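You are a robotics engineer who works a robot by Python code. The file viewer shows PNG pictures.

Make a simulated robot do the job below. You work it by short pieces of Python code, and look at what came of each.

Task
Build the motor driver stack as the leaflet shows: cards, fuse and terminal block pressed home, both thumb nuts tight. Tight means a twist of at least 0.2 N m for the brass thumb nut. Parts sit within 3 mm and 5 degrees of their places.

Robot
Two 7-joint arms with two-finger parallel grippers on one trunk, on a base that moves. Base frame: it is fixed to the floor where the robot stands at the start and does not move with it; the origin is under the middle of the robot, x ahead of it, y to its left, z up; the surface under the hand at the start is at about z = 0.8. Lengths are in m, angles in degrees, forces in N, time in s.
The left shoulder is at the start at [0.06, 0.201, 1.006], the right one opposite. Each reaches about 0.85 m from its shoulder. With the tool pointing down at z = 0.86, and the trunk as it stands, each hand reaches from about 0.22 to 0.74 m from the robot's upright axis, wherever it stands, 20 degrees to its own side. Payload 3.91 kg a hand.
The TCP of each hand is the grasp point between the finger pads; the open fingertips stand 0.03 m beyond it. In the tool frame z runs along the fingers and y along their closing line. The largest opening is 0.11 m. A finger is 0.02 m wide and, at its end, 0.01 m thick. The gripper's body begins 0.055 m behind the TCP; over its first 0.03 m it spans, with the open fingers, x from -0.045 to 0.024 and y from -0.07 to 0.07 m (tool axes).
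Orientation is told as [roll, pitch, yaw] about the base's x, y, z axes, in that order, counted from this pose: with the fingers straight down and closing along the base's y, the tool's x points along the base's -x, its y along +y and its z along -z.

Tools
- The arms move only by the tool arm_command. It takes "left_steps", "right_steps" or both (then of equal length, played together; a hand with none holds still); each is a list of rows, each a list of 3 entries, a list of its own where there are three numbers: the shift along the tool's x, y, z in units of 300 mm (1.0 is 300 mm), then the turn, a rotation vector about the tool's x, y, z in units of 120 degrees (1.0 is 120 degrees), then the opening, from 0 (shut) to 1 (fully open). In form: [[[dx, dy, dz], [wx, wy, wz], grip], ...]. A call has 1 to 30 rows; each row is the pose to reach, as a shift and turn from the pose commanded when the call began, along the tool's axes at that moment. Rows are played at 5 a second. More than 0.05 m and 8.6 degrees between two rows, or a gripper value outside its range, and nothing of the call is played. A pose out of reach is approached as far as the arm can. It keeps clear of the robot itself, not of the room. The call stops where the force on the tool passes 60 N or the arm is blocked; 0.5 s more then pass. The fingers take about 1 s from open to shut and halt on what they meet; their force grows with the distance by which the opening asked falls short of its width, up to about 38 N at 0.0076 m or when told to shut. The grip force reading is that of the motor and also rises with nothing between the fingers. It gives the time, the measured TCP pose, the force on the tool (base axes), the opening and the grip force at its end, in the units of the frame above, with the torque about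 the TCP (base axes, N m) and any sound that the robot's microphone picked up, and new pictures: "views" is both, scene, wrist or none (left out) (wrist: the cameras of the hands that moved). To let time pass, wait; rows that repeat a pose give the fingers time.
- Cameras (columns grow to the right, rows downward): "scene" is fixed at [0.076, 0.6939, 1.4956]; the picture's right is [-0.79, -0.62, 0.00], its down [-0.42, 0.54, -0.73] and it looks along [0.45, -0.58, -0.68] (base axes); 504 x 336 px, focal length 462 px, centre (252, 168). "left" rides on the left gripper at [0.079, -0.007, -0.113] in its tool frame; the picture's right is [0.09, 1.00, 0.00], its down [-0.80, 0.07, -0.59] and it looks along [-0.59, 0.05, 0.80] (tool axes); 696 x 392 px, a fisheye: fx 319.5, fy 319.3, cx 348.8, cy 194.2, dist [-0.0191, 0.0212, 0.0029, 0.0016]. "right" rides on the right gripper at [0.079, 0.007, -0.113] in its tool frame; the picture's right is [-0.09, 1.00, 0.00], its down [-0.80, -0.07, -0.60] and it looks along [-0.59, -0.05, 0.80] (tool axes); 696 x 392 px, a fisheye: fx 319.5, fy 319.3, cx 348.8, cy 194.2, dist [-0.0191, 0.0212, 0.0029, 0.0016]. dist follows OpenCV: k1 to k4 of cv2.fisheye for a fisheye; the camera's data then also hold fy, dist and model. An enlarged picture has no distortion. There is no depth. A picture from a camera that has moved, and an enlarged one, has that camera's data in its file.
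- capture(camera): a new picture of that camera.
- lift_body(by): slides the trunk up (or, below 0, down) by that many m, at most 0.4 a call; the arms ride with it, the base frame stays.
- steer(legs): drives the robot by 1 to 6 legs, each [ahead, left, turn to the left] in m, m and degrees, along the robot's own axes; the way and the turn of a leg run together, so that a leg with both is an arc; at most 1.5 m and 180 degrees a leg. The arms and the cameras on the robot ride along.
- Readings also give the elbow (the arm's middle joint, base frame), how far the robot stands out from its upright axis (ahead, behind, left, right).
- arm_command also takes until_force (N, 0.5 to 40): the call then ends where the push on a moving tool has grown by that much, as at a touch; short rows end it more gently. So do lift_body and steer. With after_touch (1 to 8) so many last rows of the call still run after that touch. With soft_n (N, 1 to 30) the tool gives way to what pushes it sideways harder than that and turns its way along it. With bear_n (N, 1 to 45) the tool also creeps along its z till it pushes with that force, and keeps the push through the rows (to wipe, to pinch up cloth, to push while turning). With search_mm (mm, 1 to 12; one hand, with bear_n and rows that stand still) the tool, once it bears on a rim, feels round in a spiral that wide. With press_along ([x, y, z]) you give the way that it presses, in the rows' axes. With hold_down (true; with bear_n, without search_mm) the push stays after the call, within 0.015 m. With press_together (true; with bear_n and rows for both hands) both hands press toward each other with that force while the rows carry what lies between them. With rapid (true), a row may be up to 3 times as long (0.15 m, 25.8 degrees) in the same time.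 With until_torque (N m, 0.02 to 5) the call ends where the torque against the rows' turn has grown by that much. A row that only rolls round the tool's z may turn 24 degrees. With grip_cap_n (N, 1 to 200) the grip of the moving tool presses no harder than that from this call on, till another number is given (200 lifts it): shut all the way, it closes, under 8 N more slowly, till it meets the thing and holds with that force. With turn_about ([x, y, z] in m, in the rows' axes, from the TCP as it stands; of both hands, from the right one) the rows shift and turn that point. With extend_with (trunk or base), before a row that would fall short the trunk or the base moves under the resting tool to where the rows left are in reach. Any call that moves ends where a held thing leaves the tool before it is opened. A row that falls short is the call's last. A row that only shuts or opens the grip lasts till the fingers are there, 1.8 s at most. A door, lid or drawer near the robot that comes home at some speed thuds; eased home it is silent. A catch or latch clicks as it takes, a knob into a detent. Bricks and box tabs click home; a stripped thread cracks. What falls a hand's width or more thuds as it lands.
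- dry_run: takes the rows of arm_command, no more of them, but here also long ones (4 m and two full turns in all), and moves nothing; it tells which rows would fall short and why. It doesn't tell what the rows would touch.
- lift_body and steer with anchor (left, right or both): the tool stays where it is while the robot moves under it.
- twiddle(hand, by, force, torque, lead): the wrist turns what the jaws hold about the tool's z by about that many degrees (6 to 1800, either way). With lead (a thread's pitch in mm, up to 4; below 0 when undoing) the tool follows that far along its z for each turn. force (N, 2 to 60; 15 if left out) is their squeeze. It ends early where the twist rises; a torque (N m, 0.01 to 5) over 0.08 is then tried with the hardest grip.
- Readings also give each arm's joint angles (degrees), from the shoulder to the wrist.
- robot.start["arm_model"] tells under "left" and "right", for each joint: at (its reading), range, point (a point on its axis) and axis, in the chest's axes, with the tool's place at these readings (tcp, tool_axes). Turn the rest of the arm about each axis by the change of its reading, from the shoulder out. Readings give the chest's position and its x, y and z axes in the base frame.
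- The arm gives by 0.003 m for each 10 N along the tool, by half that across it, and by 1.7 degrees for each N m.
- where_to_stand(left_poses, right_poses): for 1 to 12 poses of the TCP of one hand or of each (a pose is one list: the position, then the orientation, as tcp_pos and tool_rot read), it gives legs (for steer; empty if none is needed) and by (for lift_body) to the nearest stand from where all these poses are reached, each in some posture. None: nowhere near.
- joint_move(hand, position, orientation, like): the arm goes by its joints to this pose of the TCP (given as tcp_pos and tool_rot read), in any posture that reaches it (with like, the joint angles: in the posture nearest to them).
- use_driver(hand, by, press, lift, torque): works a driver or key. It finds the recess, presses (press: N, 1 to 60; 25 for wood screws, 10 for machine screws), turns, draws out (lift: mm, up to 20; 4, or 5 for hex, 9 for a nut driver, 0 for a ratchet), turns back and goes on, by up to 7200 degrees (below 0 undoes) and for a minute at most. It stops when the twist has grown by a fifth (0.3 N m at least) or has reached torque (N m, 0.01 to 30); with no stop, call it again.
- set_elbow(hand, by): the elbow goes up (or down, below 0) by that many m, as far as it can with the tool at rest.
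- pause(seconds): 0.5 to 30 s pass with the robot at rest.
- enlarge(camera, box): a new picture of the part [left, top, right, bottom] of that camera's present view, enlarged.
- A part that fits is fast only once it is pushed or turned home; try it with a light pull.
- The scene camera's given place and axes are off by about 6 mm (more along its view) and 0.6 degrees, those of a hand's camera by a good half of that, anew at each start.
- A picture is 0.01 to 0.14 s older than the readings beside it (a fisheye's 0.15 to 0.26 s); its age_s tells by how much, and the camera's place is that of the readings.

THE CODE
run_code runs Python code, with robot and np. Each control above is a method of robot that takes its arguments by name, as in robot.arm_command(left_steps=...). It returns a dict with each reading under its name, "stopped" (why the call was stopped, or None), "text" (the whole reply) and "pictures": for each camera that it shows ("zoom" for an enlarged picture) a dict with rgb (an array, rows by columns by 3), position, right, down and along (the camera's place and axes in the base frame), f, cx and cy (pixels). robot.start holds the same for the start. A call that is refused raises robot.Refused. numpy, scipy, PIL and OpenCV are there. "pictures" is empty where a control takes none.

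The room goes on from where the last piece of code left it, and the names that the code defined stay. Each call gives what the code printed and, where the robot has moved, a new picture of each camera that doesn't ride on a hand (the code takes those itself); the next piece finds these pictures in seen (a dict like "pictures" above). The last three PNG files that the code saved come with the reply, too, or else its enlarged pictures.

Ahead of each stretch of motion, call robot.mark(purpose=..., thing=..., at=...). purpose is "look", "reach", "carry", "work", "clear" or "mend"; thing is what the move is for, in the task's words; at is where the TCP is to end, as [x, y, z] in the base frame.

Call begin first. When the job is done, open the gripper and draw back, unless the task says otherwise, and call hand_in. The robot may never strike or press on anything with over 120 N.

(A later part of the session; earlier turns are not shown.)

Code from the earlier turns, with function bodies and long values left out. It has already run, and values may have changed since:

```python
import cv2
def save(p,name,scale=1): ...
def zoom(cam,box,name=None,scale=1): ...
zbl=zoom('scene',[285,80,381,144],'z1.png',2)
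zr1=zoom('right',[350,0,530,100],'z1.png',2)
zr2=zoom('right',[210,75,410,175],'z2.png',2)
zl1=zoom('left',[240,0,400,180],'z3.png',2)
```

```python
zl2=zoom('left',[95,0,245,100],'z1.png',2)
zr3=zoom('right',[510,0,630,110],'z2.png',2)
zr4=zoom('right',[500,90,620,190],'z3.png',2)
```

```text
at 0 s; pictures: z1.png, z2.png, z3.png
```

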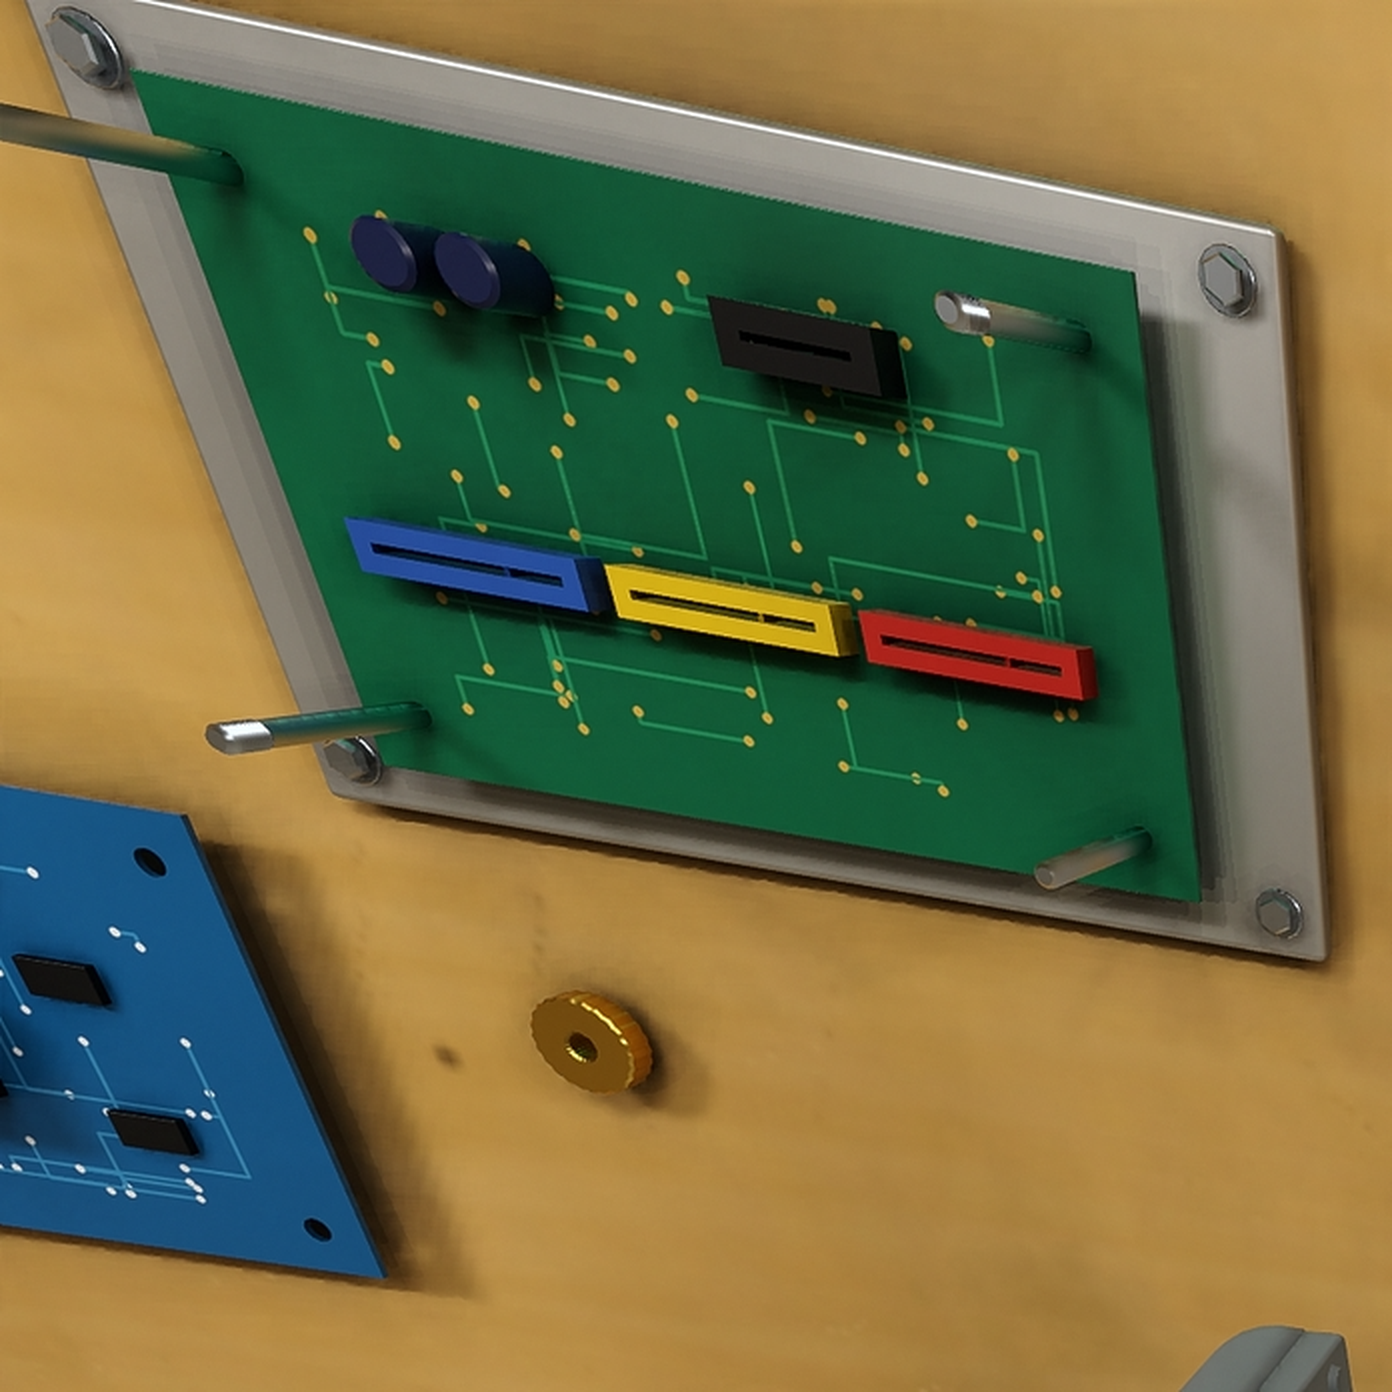

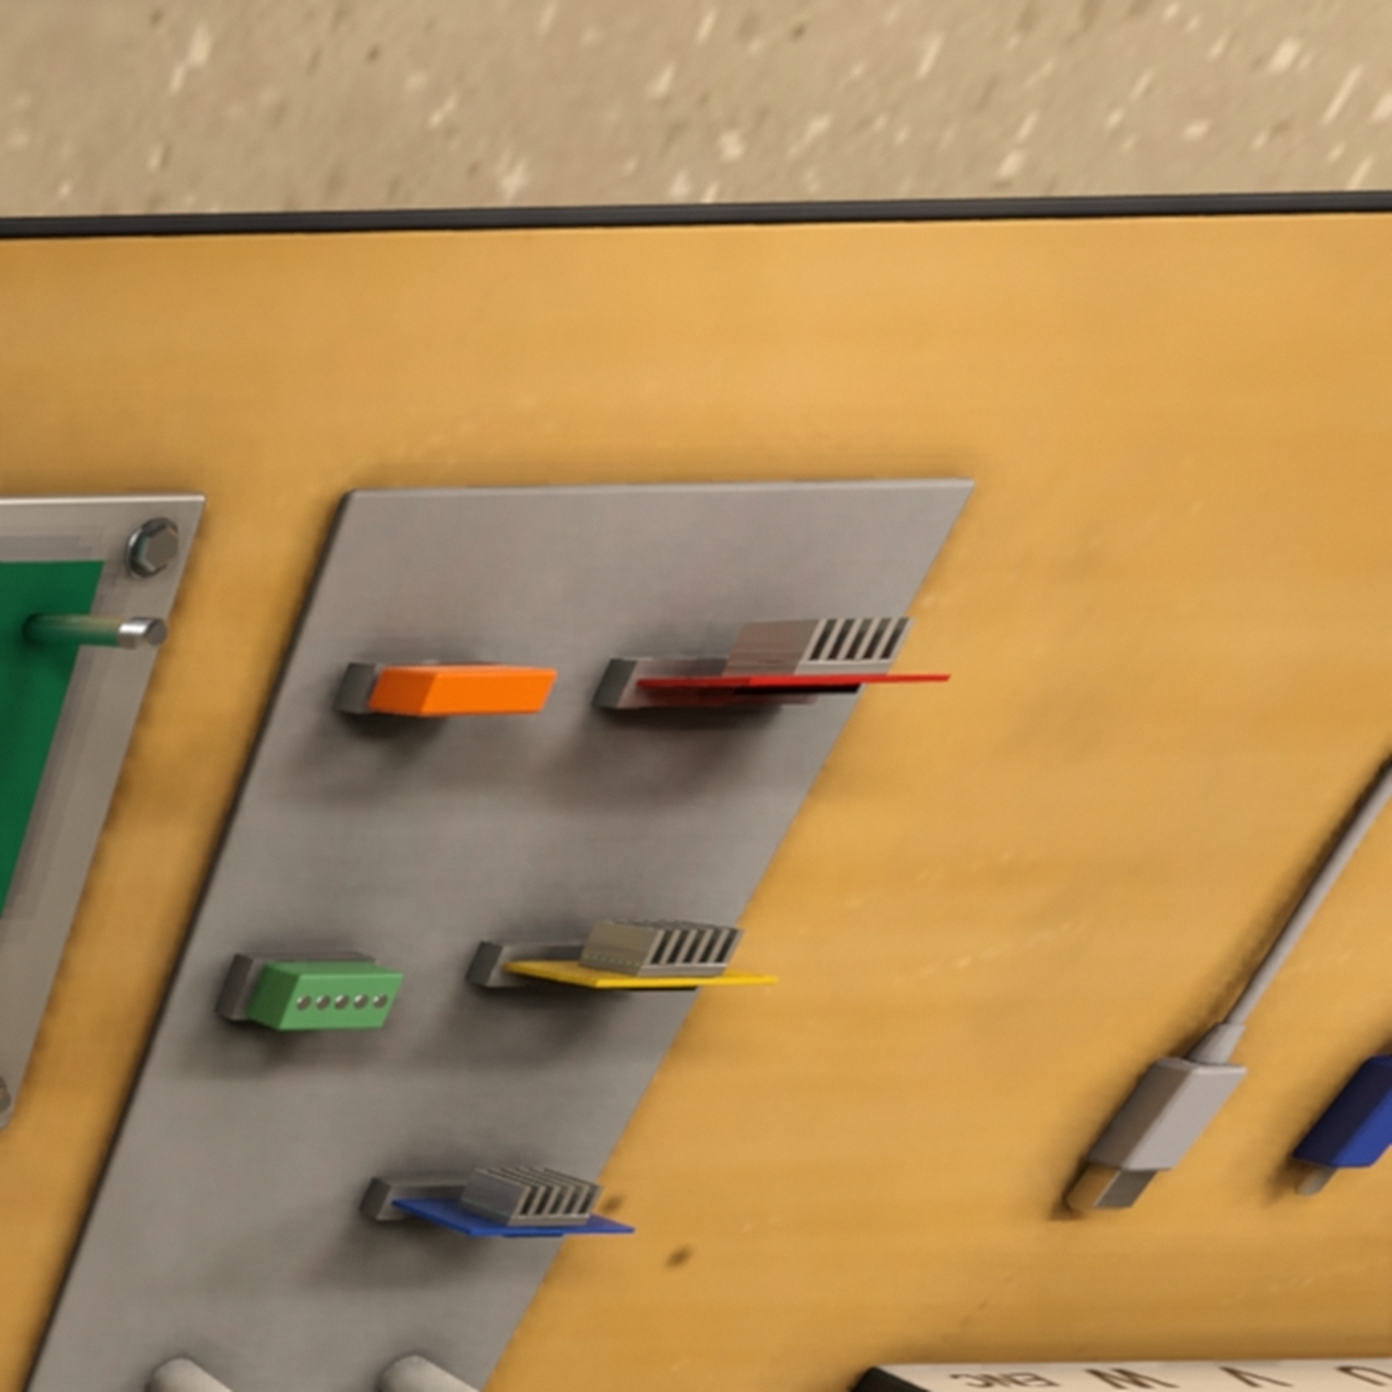

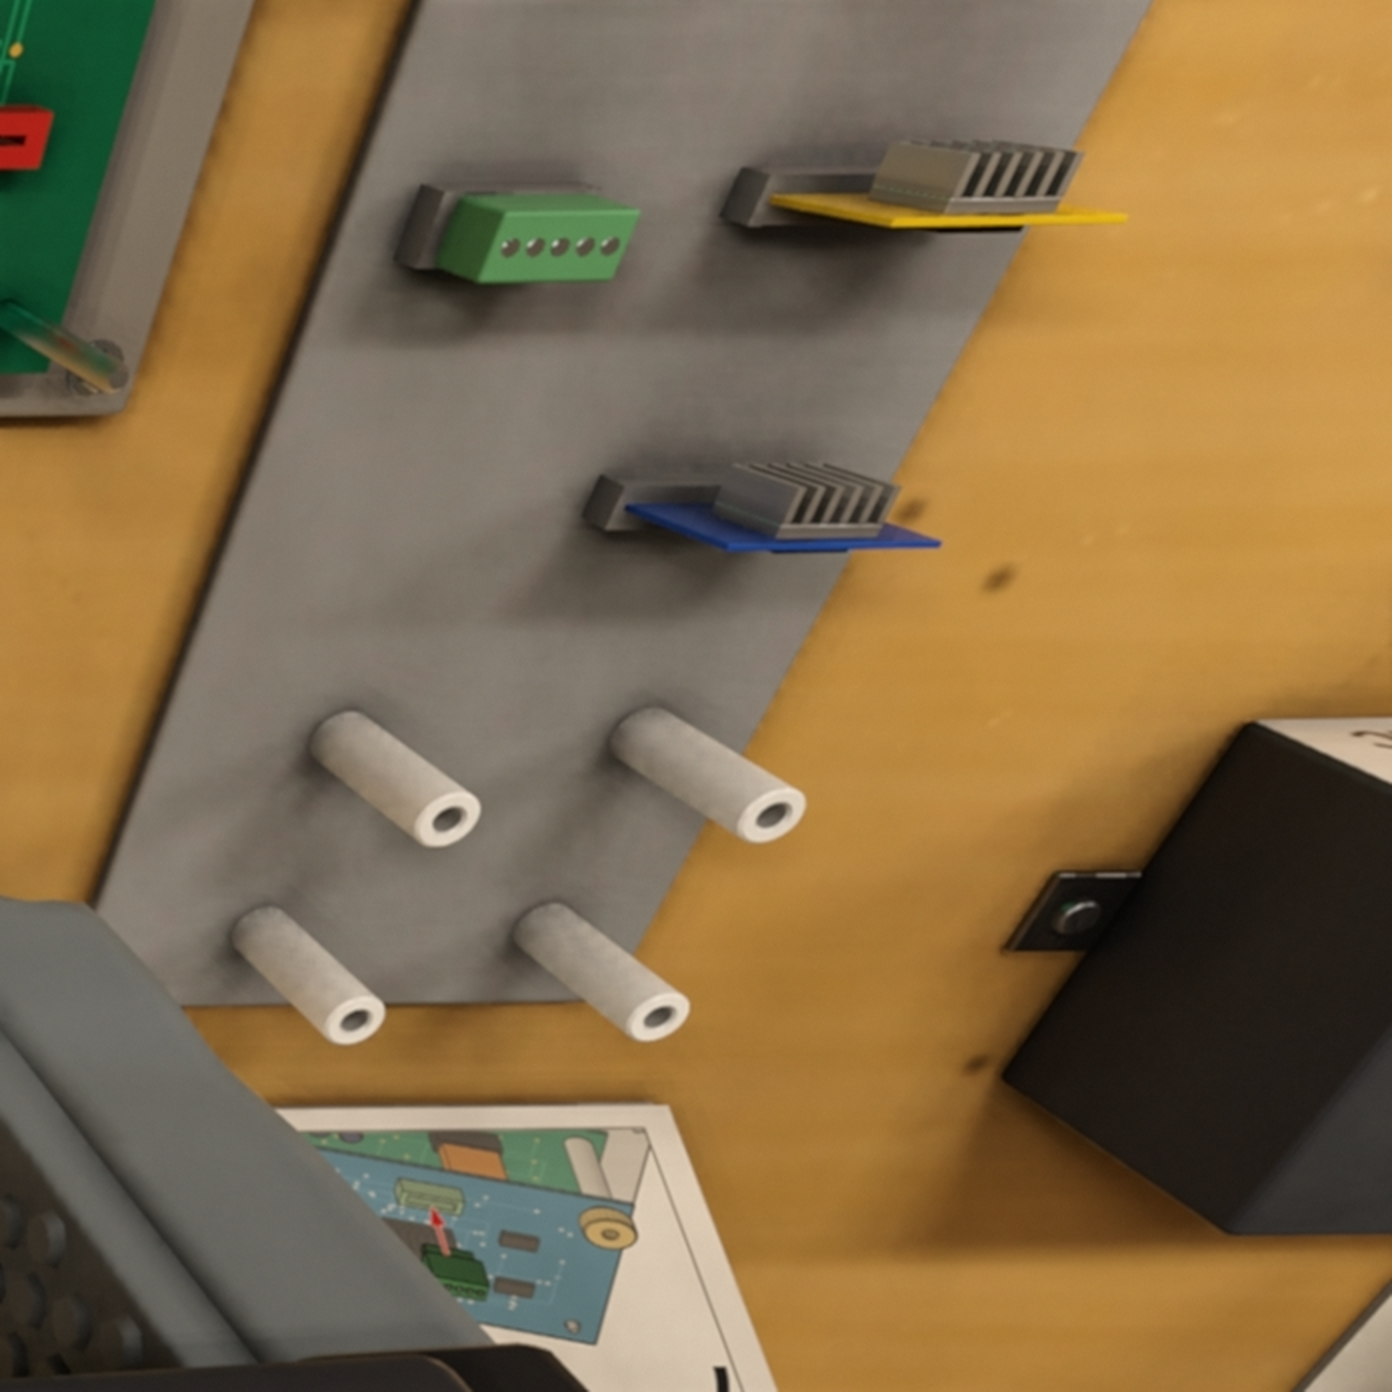

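```python
from scipy.spatial.transform import Rotation as Rot
from scipy.optimize import least_squares
VIEWS={}; OBS=[]
def addview(name,p,cam):
    VIEWS[name]=dict(p=p,cam=cam)
def ob(view,d,s=2,w=1.0):
    for k,(u,v) in d.items():
        OBS[:]=[o for o in OBS if not(o[0]==view and o[1]==k)]
        OBS.append((view,k,u/s,v/s,w))
for n,c in [('zs','scene'),('zt','scene'),('zb','scene'),('zbl','scene'),('zc','scene'),('zr1','right'),('zr2','right'),('zr3','right'),('zr4','right'),('zl1','left'),('zl2','left')]:
    addview(n,globals()[n],c)
G={1:((288,931),(468,709),(546,90)),2:((326,887),(489,669),(563,136)),3:((400,930),(584,729),(460,163)),4:((464,902),(638,711),(440,219)),5:((570,911),(749,741),(345,285)),6:((592,860),(751,692),(383,324)),7:((599,884),(767,718),(351,318)),8:((686,854),(843,704),(313,391)),9:((661,919),(844,767),(260,343)),10:((759,925),(944,791),(168,409)),11:((807,852),(963,724),(213,478)),12:((322,680),(394,443),(776,233)),13:((321,491),(310,234),(953,315)),14:((621,602),(672,421),(637,459)),15:((676,652),(749,487),(543,474)),16:((702,703),(796,546),(469,469)),17:((653,571),(692,395),(644,493)),18:((902,641),(972,521),(377,636)),19:((420,624),(473,402),(761,320)),20:((416,706),(504,491),(683,280))}
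for i,(a,b,c) in G.items():
    ob('zr1',{f'g{i}':a}); ob('zl2',{f'g{i}':b}); ob('zs',{f'g{i}':c})
ob('zr1',dict(pNR=(298,453),pNL=(1241,436),pFR=(262,1012),pFL=(1058,994),k3=(53,1286),nut1=(238,1252),
   sbR=(293,789),sbL=(475,786),syR=(541,785),syL=(724,782),srR=(791,781),srL=(975,778),sfR=(778,502),sfL=(886,500)))
ob('zl2',dict(pNL=(946,309),pFR=(216,738),pFL=(1046,876),k3=(446,1055),nut1=(581,1047),hNL=(149,862),hFL=(317,1229),
   sbR=(372,548),sbL=(563,581),syR=(630,594),syL=(815,627),srR=(881,639),srL=(1061,671),sfR=(740,336),sfL=(850,356)))
ob('zs',dict(sbR=(707,127),sbL=(575,242),syR=(526,285),syL=(387,407),srR=(334,453),srL=(186,585),sfR=(647,549),sfL=(568,622)))
ob('zb',dict(pNR=(787,155),pNL=(509,408),pFR=(564,33),pFL=(276,269),k3=(419,29),nut1=(375,74)))
ob('zl1',dict(s1=(464,1044),s2=(798,1093),s3=(459,1257),s4=(770,1299),k1=(1019,818),k2=(1132,907),t1=(369,416),t5=(474,435),cbR=(656,790),cbL=(873,822),cyR=(683,447),cyL=(921,490),crR=(716,30),crL=(980,81)))
ob('zr4',dict(s1=(447,818),s2=(771,814),s3=(355,1020),s4=(659,1016),k1=(911,510),k2=(999,577),t1=(510,247),t5=(610,245),cbR=(727,547),cbL=(940,544),cyR=(892,222),cyL=(1127,218)))
ob('zr3',dict(crR=(752,681),crL=(949,678),fNR=(436,669),fNL=(557,669),fFL=(541,712),fFR=(420,716)))
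ob('zt',dict(s1=(397,98),s2=(256,201),s3=(309,37),s4=(169,132),k1=(274,422),k2=(185,446)))
ob('zc',dict(t1=(627,74),t5=(563,127),cbR=(236,51),cbL=(77,173),cyR=(451,212),cyL=(292,346),crR=(684,389),crL=(525,533),fFR=(869,209),fNR=(897,226),fNL=(810,311),fFL=(781,293)))
ob('zr2',dict(hNR=(152,557),hNL=(868,548),hFL=(886,914),k3=(1048,702),nut1=(1247,666),k4=(50,467)))
ob('zbl',dict(hNR=(897,254),hNL=(495,575),hFL=(149,398),k3=(208,632),k4=(997,288)))
CAL={c:np.zeros(6) for c in ['scene','left','right']}
def campose(p,cam,cal=None):
    cal=CAL[cam] if cal is None else cal
    R=np.array([p['right'],p['down'],p['along']]).T
    U,_,Vt=np.linalg.svd(R); R=U@Vt
    return p['position']+R@cal[:3], R@Rot.from_rotvec(cal[3:]).as_matrix()
def proj(p,cam,X,cal=None):
    c,R=campose(p,cam,cal); q=(np.atleast_2d(X)-c)@R
    x=q[:,:2]/q[:,2:3]
    if p.get('model')=='fisheye':
        r=np.linalg.norm(x,axis=1,keepdims=True); th=np.arctan(r); k=p['dist']
        x=x*th*(1+k[0]*th**2+k[1]*th**4+k[2]*th**6+k[3]*th**8)/np.maximum(r,1e-12)
    return x*np.array([p['f'],p.get('fy',p['f'])])+np.array([p['cx'],p['cy']])
def ray(p,cam,u,v):
    c,R=campose(p,cam); x=np.array([(u-p['cx'])/p['f'],(v-p['cy'])/p.get('fy',p['f'])])
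    if p.get('model')=='fisheye':
        x=cv2.fisheye.undistortPoints(x.reshape(1,1,2),np.eye(3),p['dist']).ravel()
    d=R@np.array([x[0],x[1],1]); return c,d/np.linalg.norm(d)
def onz(p,cam,u,v,z,s=2):
    c,d=ray(p,cam,u/s,v/s); return c+d*(z-c[2])/d[2]
def tri(rays):
    A=sum(np.eye(3)-np.outer(d,d) for c,d in rays); b=sum((np.eye(3)-np.outer(d,d))@c for c,d in rays)
    return np.linalg.solve(A,b)
PT={}
def BA(verbose=True):
    names=sorted({o[1] for o in OBS if sum(q[1]==o[1] for q in OBS)>1})
    X0=np.array([tri([ray(VIEWS[o[0]]['p'],VIEWS[o[0]]['cam'],o[2],o[3]) for o in OBS if o[1]==n]) for n in names])
    idx={n:i for i,n in enumerate(names)}; cams=['scene','left','right']
    byv={v:[o for o in OBS if o[0]==v and o[1] in idx] for v in VIEWS}
    gi=[i for n,i in idx.items() if n[0]=='g']
    def res(x):
        X=x[19:].reshape(-1,3); out=[]
        for v,os_ in byv.items():
            if not os_: continue
            cam=VIEWS[v]['cam']; k=cams.index(cam)
            uv=proj(VIEWS[v]['p'],cam,X[[idx[o[1]] for o in os_]],x[6*k:6*k+6])
            out.append(((uv-np.array([o[2:4] for o in os_]))*np.array([[o[4]] for o in os_])/0.5).ravel())
        out.append(x[:6]/np.array([.004]*2+[.006]+[.007]*3))
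        for k in (1,2): out.append(x[6*k:6*k+6]/np.array([.002]*2+[.003]+[.004]*3))
        out.append((X[gi,2]-x[18])/0.00005)
        return np.concatenate(out)
    x0=np.concatenate([CAL[c] for c in cams]+[[X0[gi,2].mean()],X0.ravel()])
    s=least_squares(res,x0,x_scale=1e-3,loss='soft_l1',f_scale=2)
    for k,c in enumerate(cams): CAL[c]=s.x[6*k:6*k+6]
    for n,i in idx.items(): PT[n]=s.x[19:].reshape(-1,3)[i]
    print('rms',np.sqrt(np.mean(s.fun**2)))
    for c in cams: print(c,np.round(CAL[c][:3]*1000,2),np.round(np.degrees(CAL[c][3:]),3))
    if verbose:
        for n in names:
            if n[0]!='g' or n=='g1':
                e=[np.round(np.linalg.norm(proj(VIEWS[o[0]]['p'],VIEWS[o[0]]['cam'],PT[n])[0]-o[2:4]),1) for o in OBS if o[1]==n]
                print(n,np.round(PT[n]*1000,1),[float(a) for a in e])
np.set_printoptions(suppress=True,linewidth=160)
BA()
```

```text
rms 0.5746766506342633
scene [-0.83 -1.38 -0.34] [ 0.011  0.139 -0.298]
left [-0.   -0.98  3.88] [-0.016 -0.204 -0.034]
right [-0.01  0.56 -3.69] [ 0.016  0.169 -0.021]
cbL [478.3 363.4 853.7] [0.6, 0.3, 0.3]
cbR [475.2 318.2 853.4] [0.7, 0.1, 0.9]
crL [349.7 372.6 853.6] [0.8, 0.3, 0.8]
crR [346.3 327.4 853.6] [0.3, 0.5, 0.3]
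cyL [414.  368.1 853.8] [0.4, 0.4, 0.1]
cyR [410.7 322.7 853.6] [0.2, 0.1, 0.2]
fFL [349.8 289.9 842.5] [0.6, 0.5]
fFR [348.  261.1 842.8] [0.7, 0.6]
fNL [341.7 290.  842.8] [0.9, 0.7]
fNR [339.8 261.4 843.4] [2.2, 1.4]
g1 [406.1   9.8 825.8] [0.2, 0.1, 0.1]
hFL [545.9 -97.3 821.6] [0.2, 0.1, 0.2]
hNL [448.8 -90.4 821.5] [0.1, 0.2, 0.2]
hNR [ 436.5 -258.4  821.6] [0.1, 0.1]
k1 [489.8 397.6 806.5] [0.5, 0.4, 0.5]
k2 [508.6 426.7 806.4] [0.3, 0.4, 0.2]
k3 [497.3 -50.8 805.8] [0.1, 0.6, 0.1, 0.2, 0.3]
k4 [ 418.4 -282.2  806.4] [0.5, 0.6]
nut1 [487.1  -1.6 818.4] [0.6, 0.4, 0.8, 0.3]
pFL [420.3 165.5 877.8] [1.1, 0.5, 0.6]
pFR [408.   -2.7 881.2] [0.2, 0.3, 1.1]
pNL [323.1 172.2 880.7] [0.3, 0.7, 1.3]
pNR [311.2   4.3 877.6] [0.0, 0.0]
s1 [533.6 276.7 858.5] [0.5, 0.2, 0.9]
s2 [539.  351.1 858.2] [0.2, 0.1, 0.2]
s3 [588.2 273.  858.5] [0.2, 0.2, 0.6]
s4 [593.3 347.2 858.8] [0.2, 0.3, 0.1]
sbL [377.2  49.4 834.6] [0.2, 0.5, 0.4]
sbR [374.4   9.5 834.7] [0.1, 0.2, 0.2]
sfL [331.1 128.2 836.6] [0.1, 0.4, 0.2]
sfR [329.6 106.4 836.7] [0.2, 0.3, 0.4]
srL [384.8 158.3 834.9] [0.3, 0.2, 0.3]
srR [382.1 118.3 834.9] [0.1, 0.2, 0.2]
syL [381.1 103.7 834.8] [0.1, 0.4, 0.3]
syR [378.3  63.8 834.6] [0.2, 0.1, 0.2]
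t1 [413.3 260.5 837.6] [0.2, 0.2, 0.5]
t5 [414.7 280.7 837.7] [0.4, 0.3, 0.2]
at 0 s; pictures: none, as the robot has not moved
```

```python
zc2=zoom('scene',[215,235,299,299],'z1.png',2)
zl3=zoom('left',[262,0,362,30],'z2.png',2)
zl4=zoom('left',[20,60,150,220],'z3.png',2)
```

```text
at 0 s; pictures: z1.png, z2.png, z3.png
```

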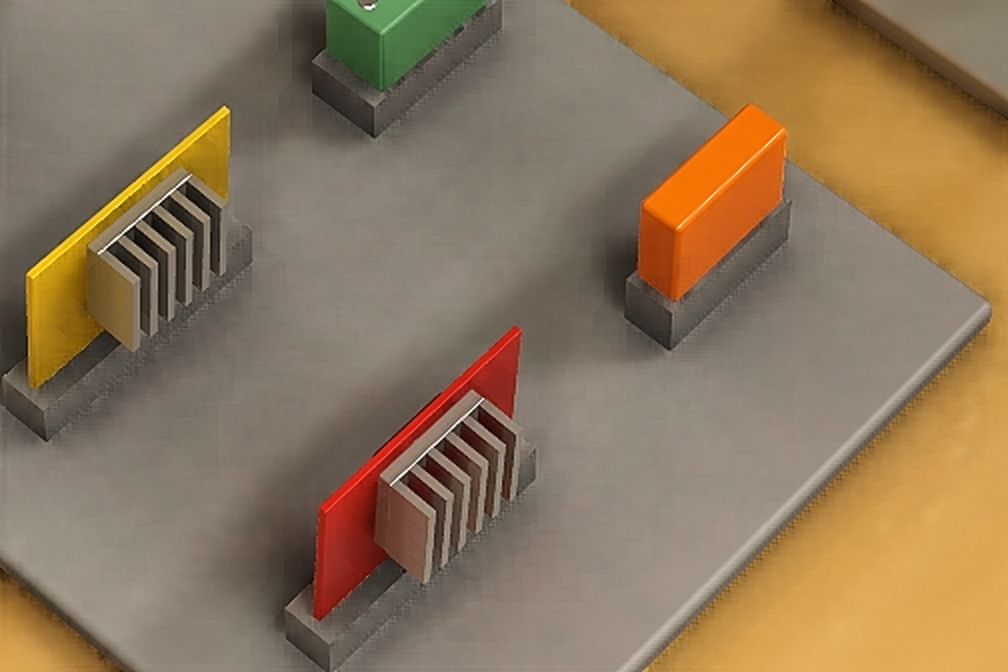

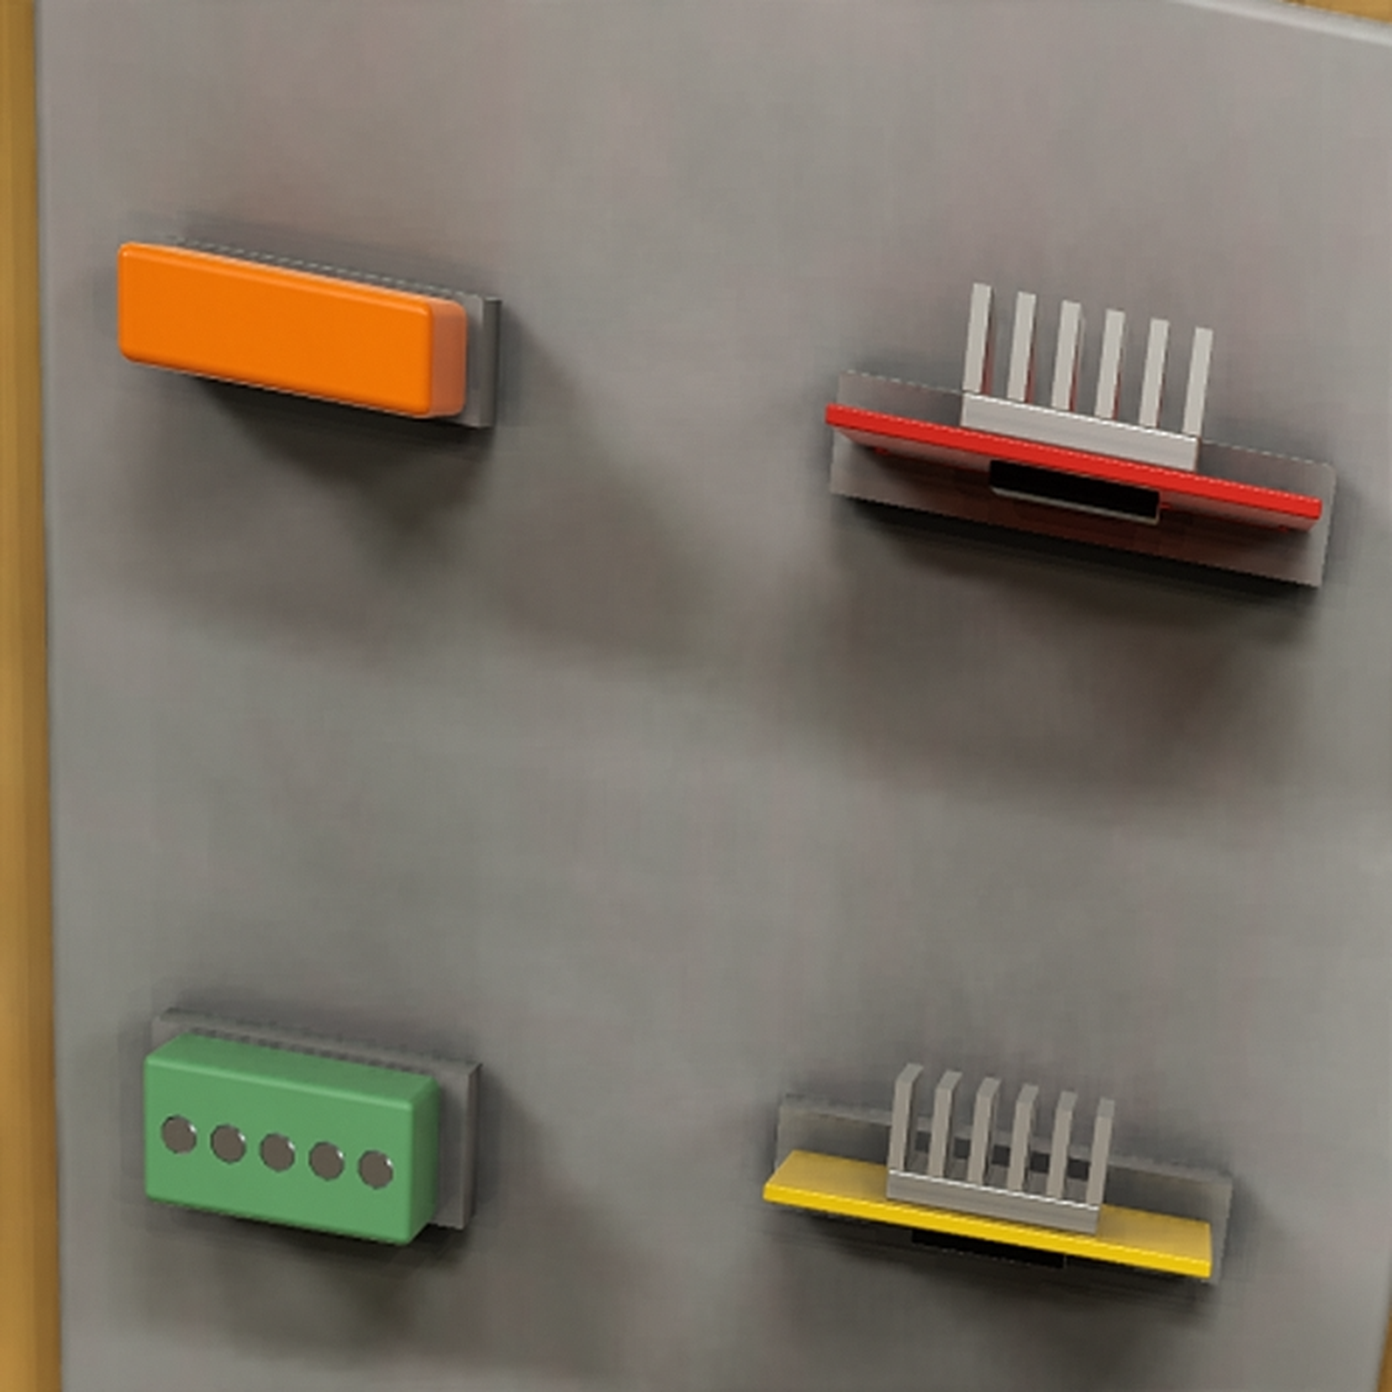

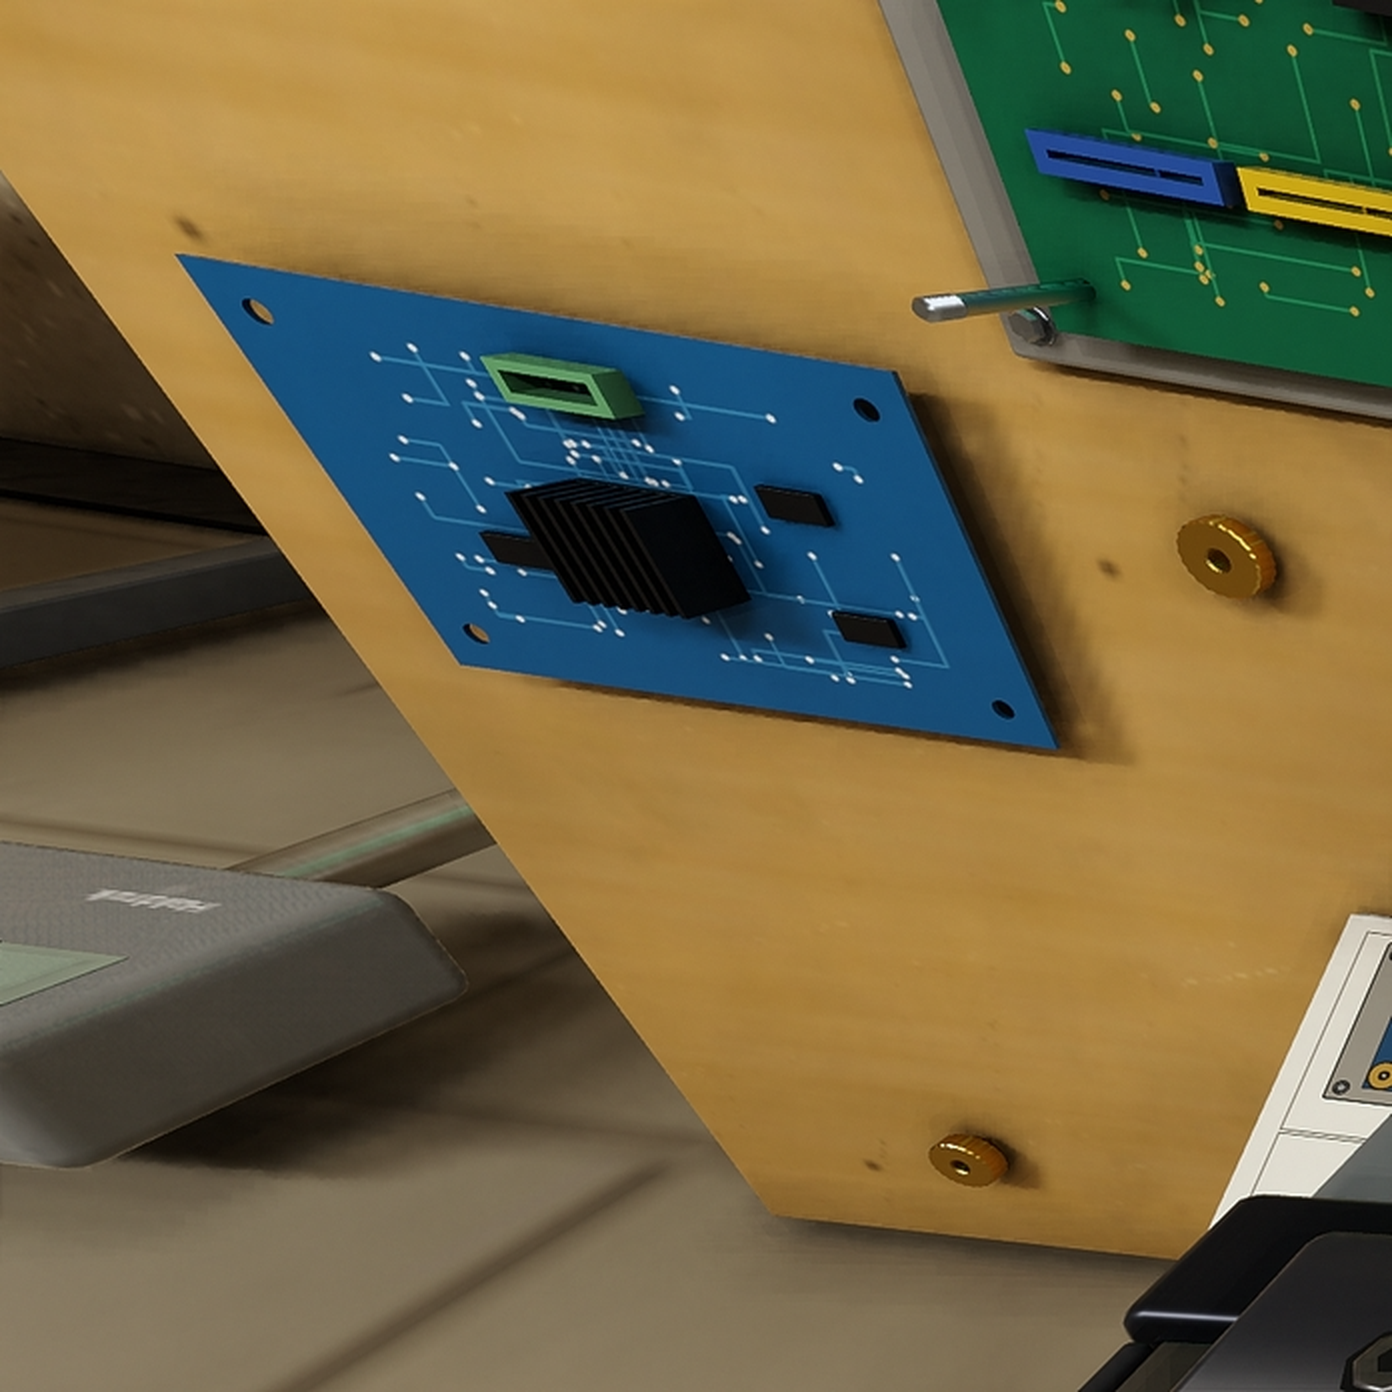

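```python
addview('zc2',zc2,'scene');addview('zl3',zl3,'left');addview('zl4',zl4,'left')
ob('zl3',dict(crR=(826,413),crL=(1321,509),cyR=(764,1192),cyL=(1211,1270),t1=(179,1134),t5=(375,1169),hsL=(1214,330),hsR=(974,283)))
ob('zc2',dict(crR=(519,328),crL=(320,509),cyR=(226,108),cyL=(29,273),hsL=(430,517),hsR=(521,435)))
ob('zl4',dict(hNR=(257,311),hNL=(866,409),hFL=(1003,709),hFR=(476,633),k3=(1108,568),k4=(188,227),nut1=(1218,560),nut2=(959,1166)))
ob('zbl',dict(hFR=(562,103)))
zlf=zoom('scene',[15,15,265,225]); addview('zlf',zlf,'scene'); ob('zlf',dict(nut2=(828,165)))
BA(False)
for n in ['crR','crL','cyR','cyL','hsL','hsR','nut1','nut2','hFR','hFL','hNL','hNR']: print(n,np.round(PT[n]*1000,1))
YAW=-4.0
ex=np.array([np.cos(np.radians(YAW)),np.sin(np.radians(YAW)),0]); ey=np.array([-ex[1],ex[0],0]); ez=np.array([0,0,1.])
E=np.array([ex,ey,ez])
def onplane(p,cam,u,v,P0,n,s=2):
    c,d=ray(p,cam,u/s,v/s); return c+d*((P0-c)@n)/(d@n)
cr=(PT['crR']+PT['crL'])/2
loc=lambda X,O: np.round(E@(X-O)*1000,1)
print('hs',loc(PT['hsL'],cr),loc(PT['hsR'],cr))
print('hs bottom',loc(onplane(zc2,'scene',426,584,PT['hsL'],ey),cr))
print('card shoulder',loc(onplane(zc2,'scene',318,618,PT['crL'],ey),cr))
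print('nest top', [loc(onplane(zc2,'scene',u,v,cr+ey*.0245,ey),cr) for u,v in [(286,608),(329,645),(329,670)]])
print('chip',[loc(onz(zl3,'left',u,v,cr[2]-0.006),cr) for u,v in [(990,490),(1158,520)]])
print('fuse',[np.round(onz(zl3,'left',u,v,0.8428)*1000,1) for u,v in [(120,243),(433,300),(428,417),(120,358)]])
print('leaflet',onz(zlf,'scene',340,665,.806),onz(zlf,'scene',803,357,.806),onz(zlf,'scene',176,520,.806))
a=onz(zlf,'scene',340,665,.806); print(onplane(zlf,'scene',80,205,a,ey))
print('hs blue',tri([ray(zbl,'scene',550/2,297/2),ray(zl4,'left',627/2,507/2)]),tri([ray(zbl,'scene',430/2,243/2),ray(zl4,'left',686/2,617/2)]),tri([ray(zbl,'scene',629/2,236/2),ray(zl4,'left',506/2,493/2)]))
```

```text
rms 0.5914612577375845
scene [-0.15 -1.58  0.17] [ 0.014  0.115 -0.28 ]
left [ 0.22 -0.84  4.09] [ 0.021 -0.254 -0.039]
right [-0.09  0.53 -3.65] [ 0.031  0.202 -0.001]
crR [346.1 327.1 854.1]
crL [349.5 372.5 854.2]
cyR [410.5 322.5 854.1]
cyL [413.7 367.9 854.6]
hsL [337.1 361.6 850.8]
hsR [335.6 339.7 848.8]
nut1 [486.7  -1.4 819. ]
nut2 [ 767.9 -224.3  824.4]
hFR [ 533.1 -264.5  822.4]
hFL [545.4 -96.9 822.2]
hNL [448.4 -90.  822.2]
hNR [ 436.3 -257.9  822.2]
hs [-11.5  11.   -3.4] [-11.5 -10.9  -5.4]
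hs bottom [-10.9  11.  -22.7]
card shoulder [  1.4  22.8 -31.8]
nest top [array([  6.8,  24.5, -32.6]), array([ -2.5,  24.5, -33.2]), array([ -2.4,  24.5, -40.6])]
chip [array([ 3.5, -7.7, -6. ]), array([ 3.3,  8. , -6. ])]
fuse [array([339.3, 261.6, 842.8]), array([341.1, 289.9, 842.8]), array([349.9, 289.1, 842.8]), array([347.9, 260.9, 842.8])]
leaflet [0.66082815 0.40322216 0.806     ] [ 0.62931    -0.01294975  0.806     ] [0.84866452 0.38959404 0.806     ]
[0.80343535 0.39325009 1.06991139]
hs blue [ 0.47722494 -0.1556625   0.84728611] [ 0.5119651  -0.16143032  0.84482788] [ 0.47730236 -0.19362691  0.84397509]
at 0 s; pictures: 022_zoom.png
```

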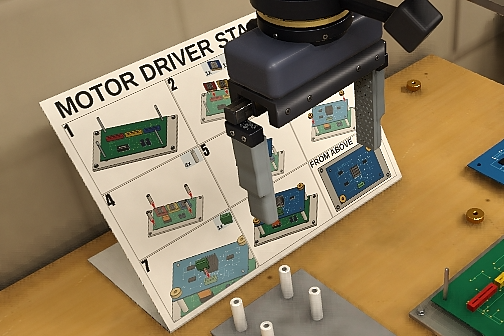

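```python
from scipy.spatial.transform import Slerp
R0=np.diag([-1.,1,-1])
def Rof(rpy): return Rot.from_euler('xyz',rpy,degrees=True).as_matrix()@R0
def rpyof(R): return Rot.from_matrix(R@R0).as_euler('xyz',degrees=True)
ST=dict(robot.start)
CMD={h:[np.array(ST[h+'_tcp_pos'],float),Rof(ST[h+'_tool_rot'])] for h in('left','right')}
GRIP={'left':1.0,'right':1.0}
def meas(h): return np.array(ST[h+'_tcp_pos'],float),Rof(ST[h+'_tool_rot'])
def upd(r,hands=('left','right'),show=True):
    ST.update({k:v for k,v in r.items() if k!='pictures'})
    if show:
        print('t',r.get('t'),'stopped:',r['stopped'])
        for h in hands:
            if h+'_tcp_pos' in r: print(h,np.round(np.array(r[h+'_tcp_pos'])*1000,1),r[h+'_tool_rot'],'F',r[h+'_contact_force'],'T',r[h+'_wrist_torque'],'open',r[h+'_opening'],'ff',r[h+'_finger_force'],'| meas-cmd',np.round((np.array(r[h+'_tcp_pos'])-CMD[h][0])*1000,1))
        known=('left_','right_','t:','trunk','robot x','stands','chest')
        for l in r['text'].split('\n'):
            if not l.startswith(known): print('  >',l)
    return r
def rows_for(h,poses):
    p0,Rc=CMD[h]
    return [[list(map(float,Rc.T@(p-p0)/0.3)),list(map(float,Rot.from_matrix(Rc.T@R).as_rotvec(degrees=True)/120)),float(np.clip(g,0,1))] for p,R,g in poses]
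def curve(pts,r=0.03):
    pts=[np.array(p,float) for p in pts]; out=[pts[0]]
    for i in range(1,len(pts)-1):
        a,b,c=pts[i-1],pts[i],pts[i+1]; la,lc=np.linalg.norm(a-b),np.linalg.norm(c-b)
        if la<1e-6 or lc<1e-6: continue
        A=b+(a-b)/la*min(r,la*.5); C=b+(c-b)/lc*min(r,lc*.5)
        out+= [(1-t)**2*A+2*t*(1-t)*b+t*t*C for t in np.linspace(0,1,12)]
    out.append(pts[-1]); out=np.array(out)
    s=np.r_[0,np.cumsum(np.linalg.norm(np.diff(out,axis=0),axis=1)+1e-9)]
    return out,s
def plan(h,pts,rpy=None,open_=None,n=None,vmax=0.042,r=0.03,rot_win=(0,1),grip_win=(0,1),nmin=3):
    p0,Rc=CMD[h]; R1=Rc if rpy is None else (Rof(rpy) if np.ndim(rpy)==1 else rpy)
    g0=GRIP[h]; g1=g0 if open_ is None else open_/0.11
    out,s=curve([p0]+list(pts),r); sl=Slerp([0,1],Rot.from_matrix([Rc,R1]))
    def make(n):
        t=np.arange(1,n+1)/n; a=0.25
        u=np.where(t<a,t*t/(2*a*(1-a)),np.where(t>1-a,1-(1-t)**2/(2*a*(1-a)),(t-a/2)/(1-a)))
        w=lambda x,win: float(np.clip((x-win[0])/(win[1]-win[0]),0,1))
        return [(np.array([np.interp(x*s[-1],s,out[:,k]) for k in range(3)]),sl(w(x,rot_win)).as_matrix(),g0+(g1-g0)*w(x,grip_win)) for x in u]
    if n: return make(n)
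    for n in range(nmin,90):
        ps=[(p0,Rc,g0)]+make(n)
        if all(np.linalg.norm(b[0]-a[0])<=vmax and Rot.from_matrix(a[1].T@b[1]).magnitude()<np.radians(8.4) for a,b in zip(ps,ps[1:])): return ps[1:]
def play(left=None,right=None,**kw):
    d={h:p for h,p in(('left',left),('right',right)) if p}
    r=robot.arm_command(**{h+'_steps':rows_for(h,p) for h,p in d.items()},**kw)
    for h,p in d.items():
        GRIP[h]=p[-1][2]
        if r['stopped'] or any(k in kw for k in('bear_n','soft_n')): CMD[h]=[np.array(r[h+'_tcp_pos'],float),Rof(r[h+'_tool_rot'])]
        else: CMD[h]=[p[-1][0].copy(),p[-1][1].copy()]
    return upd(r,list(d))
def dry(left=None,right=None):
    d={h:p for h,p in(('left',left),('right',right)) if p}
    print(robot.dry_run(**{h+'_steps':rows_for(h,p) for h,p in d.items()})['text'])
def mark(purpose,thing,at): robot.mark(purpose=purpose,thing=thing,at=[round(float(a),4) for a in at])
cr=(PT['crR']+PT['crL'])/2
tL=cr-0.004*ex+ez*0.062
pl=plan('left',[tL+ez*0.08,tL],[0,0,-94],0.034,rot_win=(0,.9),grip_win=(0,.8))
pr=plan('right',[[0.44,-0.18,1.0]],[0,0,-4],n=len(pl))
print(len(pl),tL); dry(pl,pr)
print(robot.where_to_stand(right_poses=[[0.768,-0.224,0.842,0,0,0],[0.408,-0.003,0.91,0,0,0],[0.323,0.172,0.91,0,0,0]])['text'])
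```

```text
17 [0.34381861 0.35011155 0.9161789 ]
every row is in reach
legs: [[0.15, 0.0, 0.0], [0.0, 0.0, 15.0]]
by: -0.1
at 0 s; pictures: scene
```

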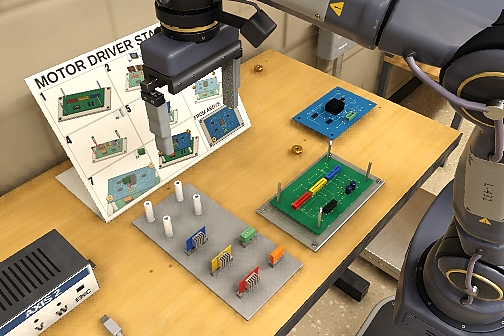

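```python
mark('reach','red card',tL)
r=play(pl,pr)
print(r['left_joint angles'],r['right_joint angles'])
L1=robot.capture(camera='left')['pictures']['left']; save(L1,'l.png',2)
R1=robot.capture(camera='right')['pictures']['right']; save(R1,'r.png',2)
z=zoom('scene',[90,30,250,140],'z1.png',2)
```

```text
t 5.0 stopped: None
left [342.8 350.3 916.8] [0.0, 0.0, -94.1] F [-0.5, -0.2, -0.8] T [-0.01, -0.04, 0.02] open 0.0339 ff 0.1 | meas-cmd [-1.   0.2  0.6]
right [ 438.  -179.9  999.7] [-0.1, 0.2, -4.0] F [-0.2, -0.1, -0.1] T [0.0, -0.01, -0.03] open 0.1099 ff 0.1 | meas-cmd [-2.   0.1 -0.3]
  > left joints allow a turn about the tool's z of: [70.0, -280.0]
  > right joints allow a turn about the tool's z of: [220.0, -210.0]
[13.7, 6.9, -6.1, 117.3, -23.6, 51.2, -99.5] [-14.9, 18.7, -2.1, 97.8, -20.2, 69.4, 25.0]
at 5 s; pictures: scene, l.png, r.png, z1.png
```

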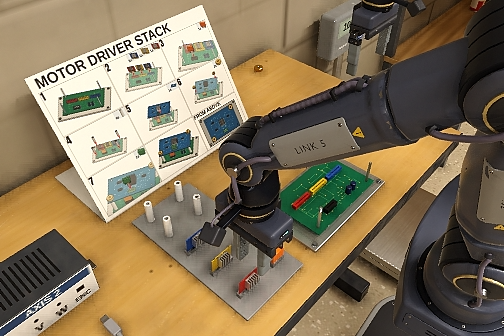

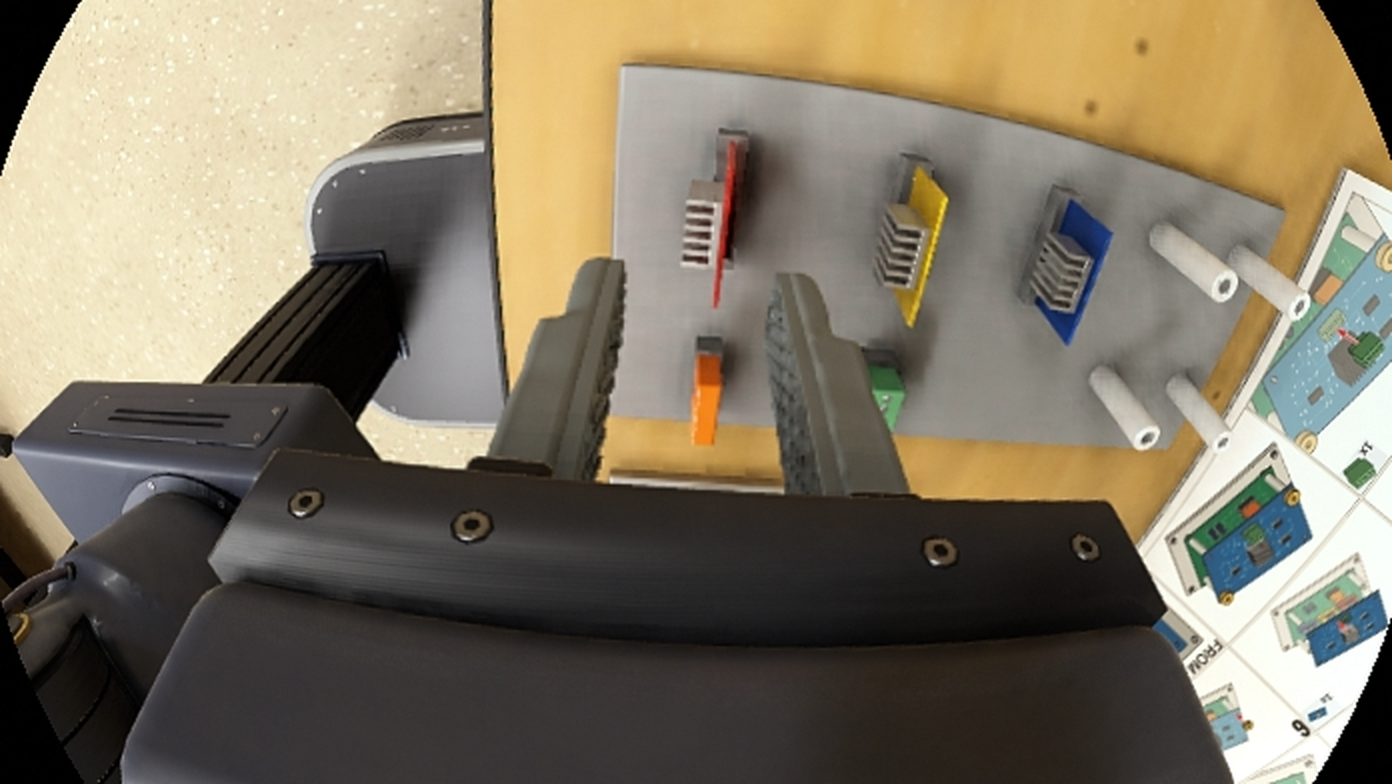

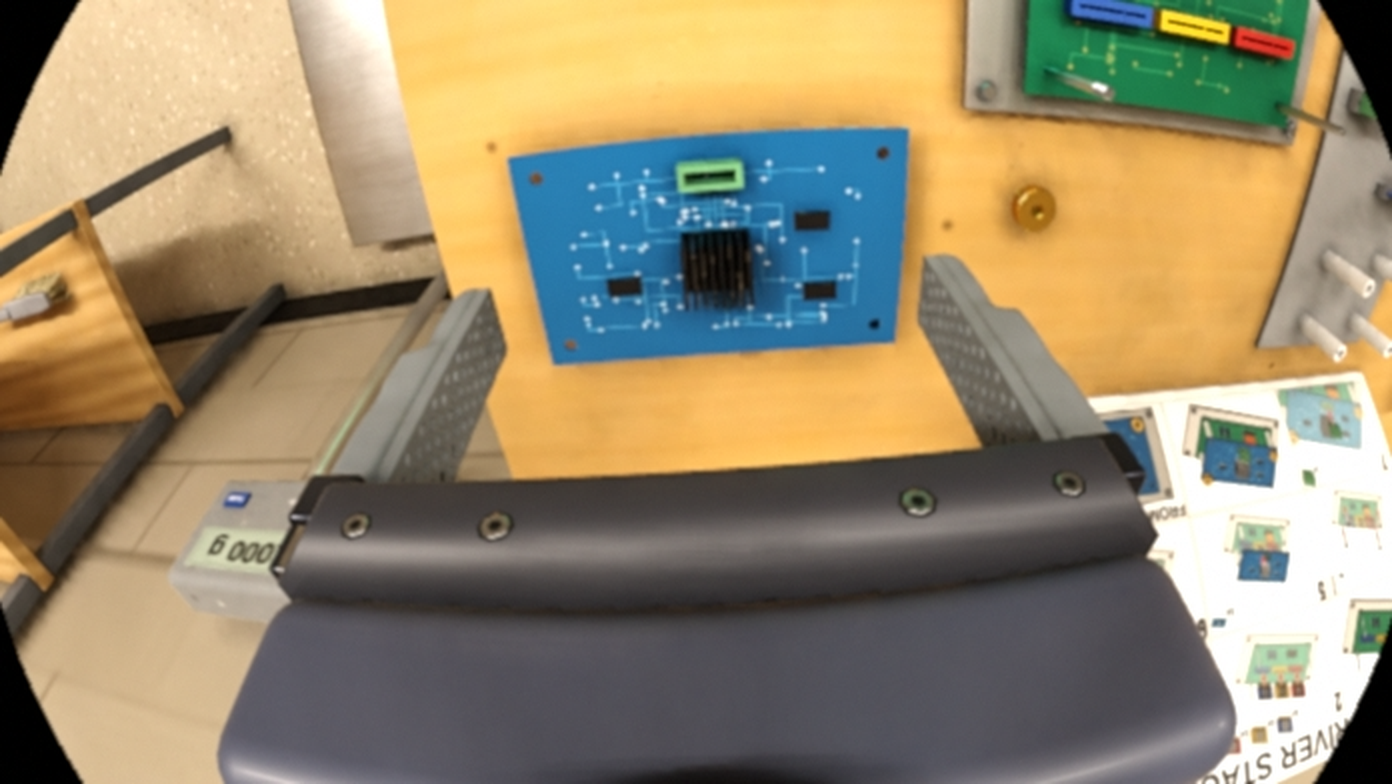

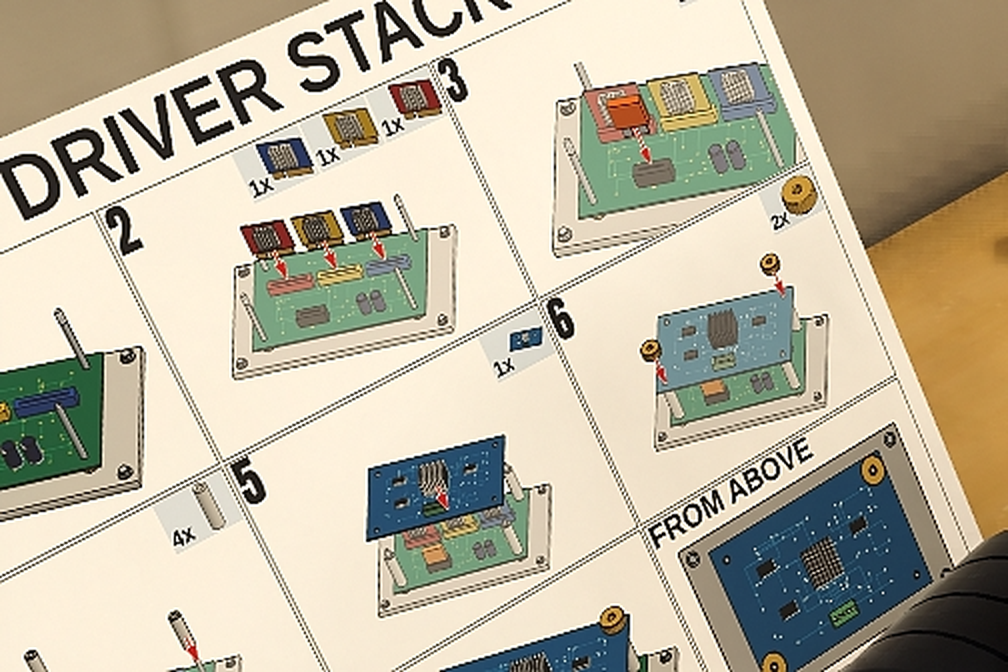

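```python
z=zoom('scene',[115,32,217,100],'z1.png',2)
a1=zoom('left',[310,50,490,230],'z2.png',2)
a2=zoom('left',[500,10,680,230],'z3.png',2)
```

```text
at 5 s; pictures: z1.png, z2.png, z3.png
```

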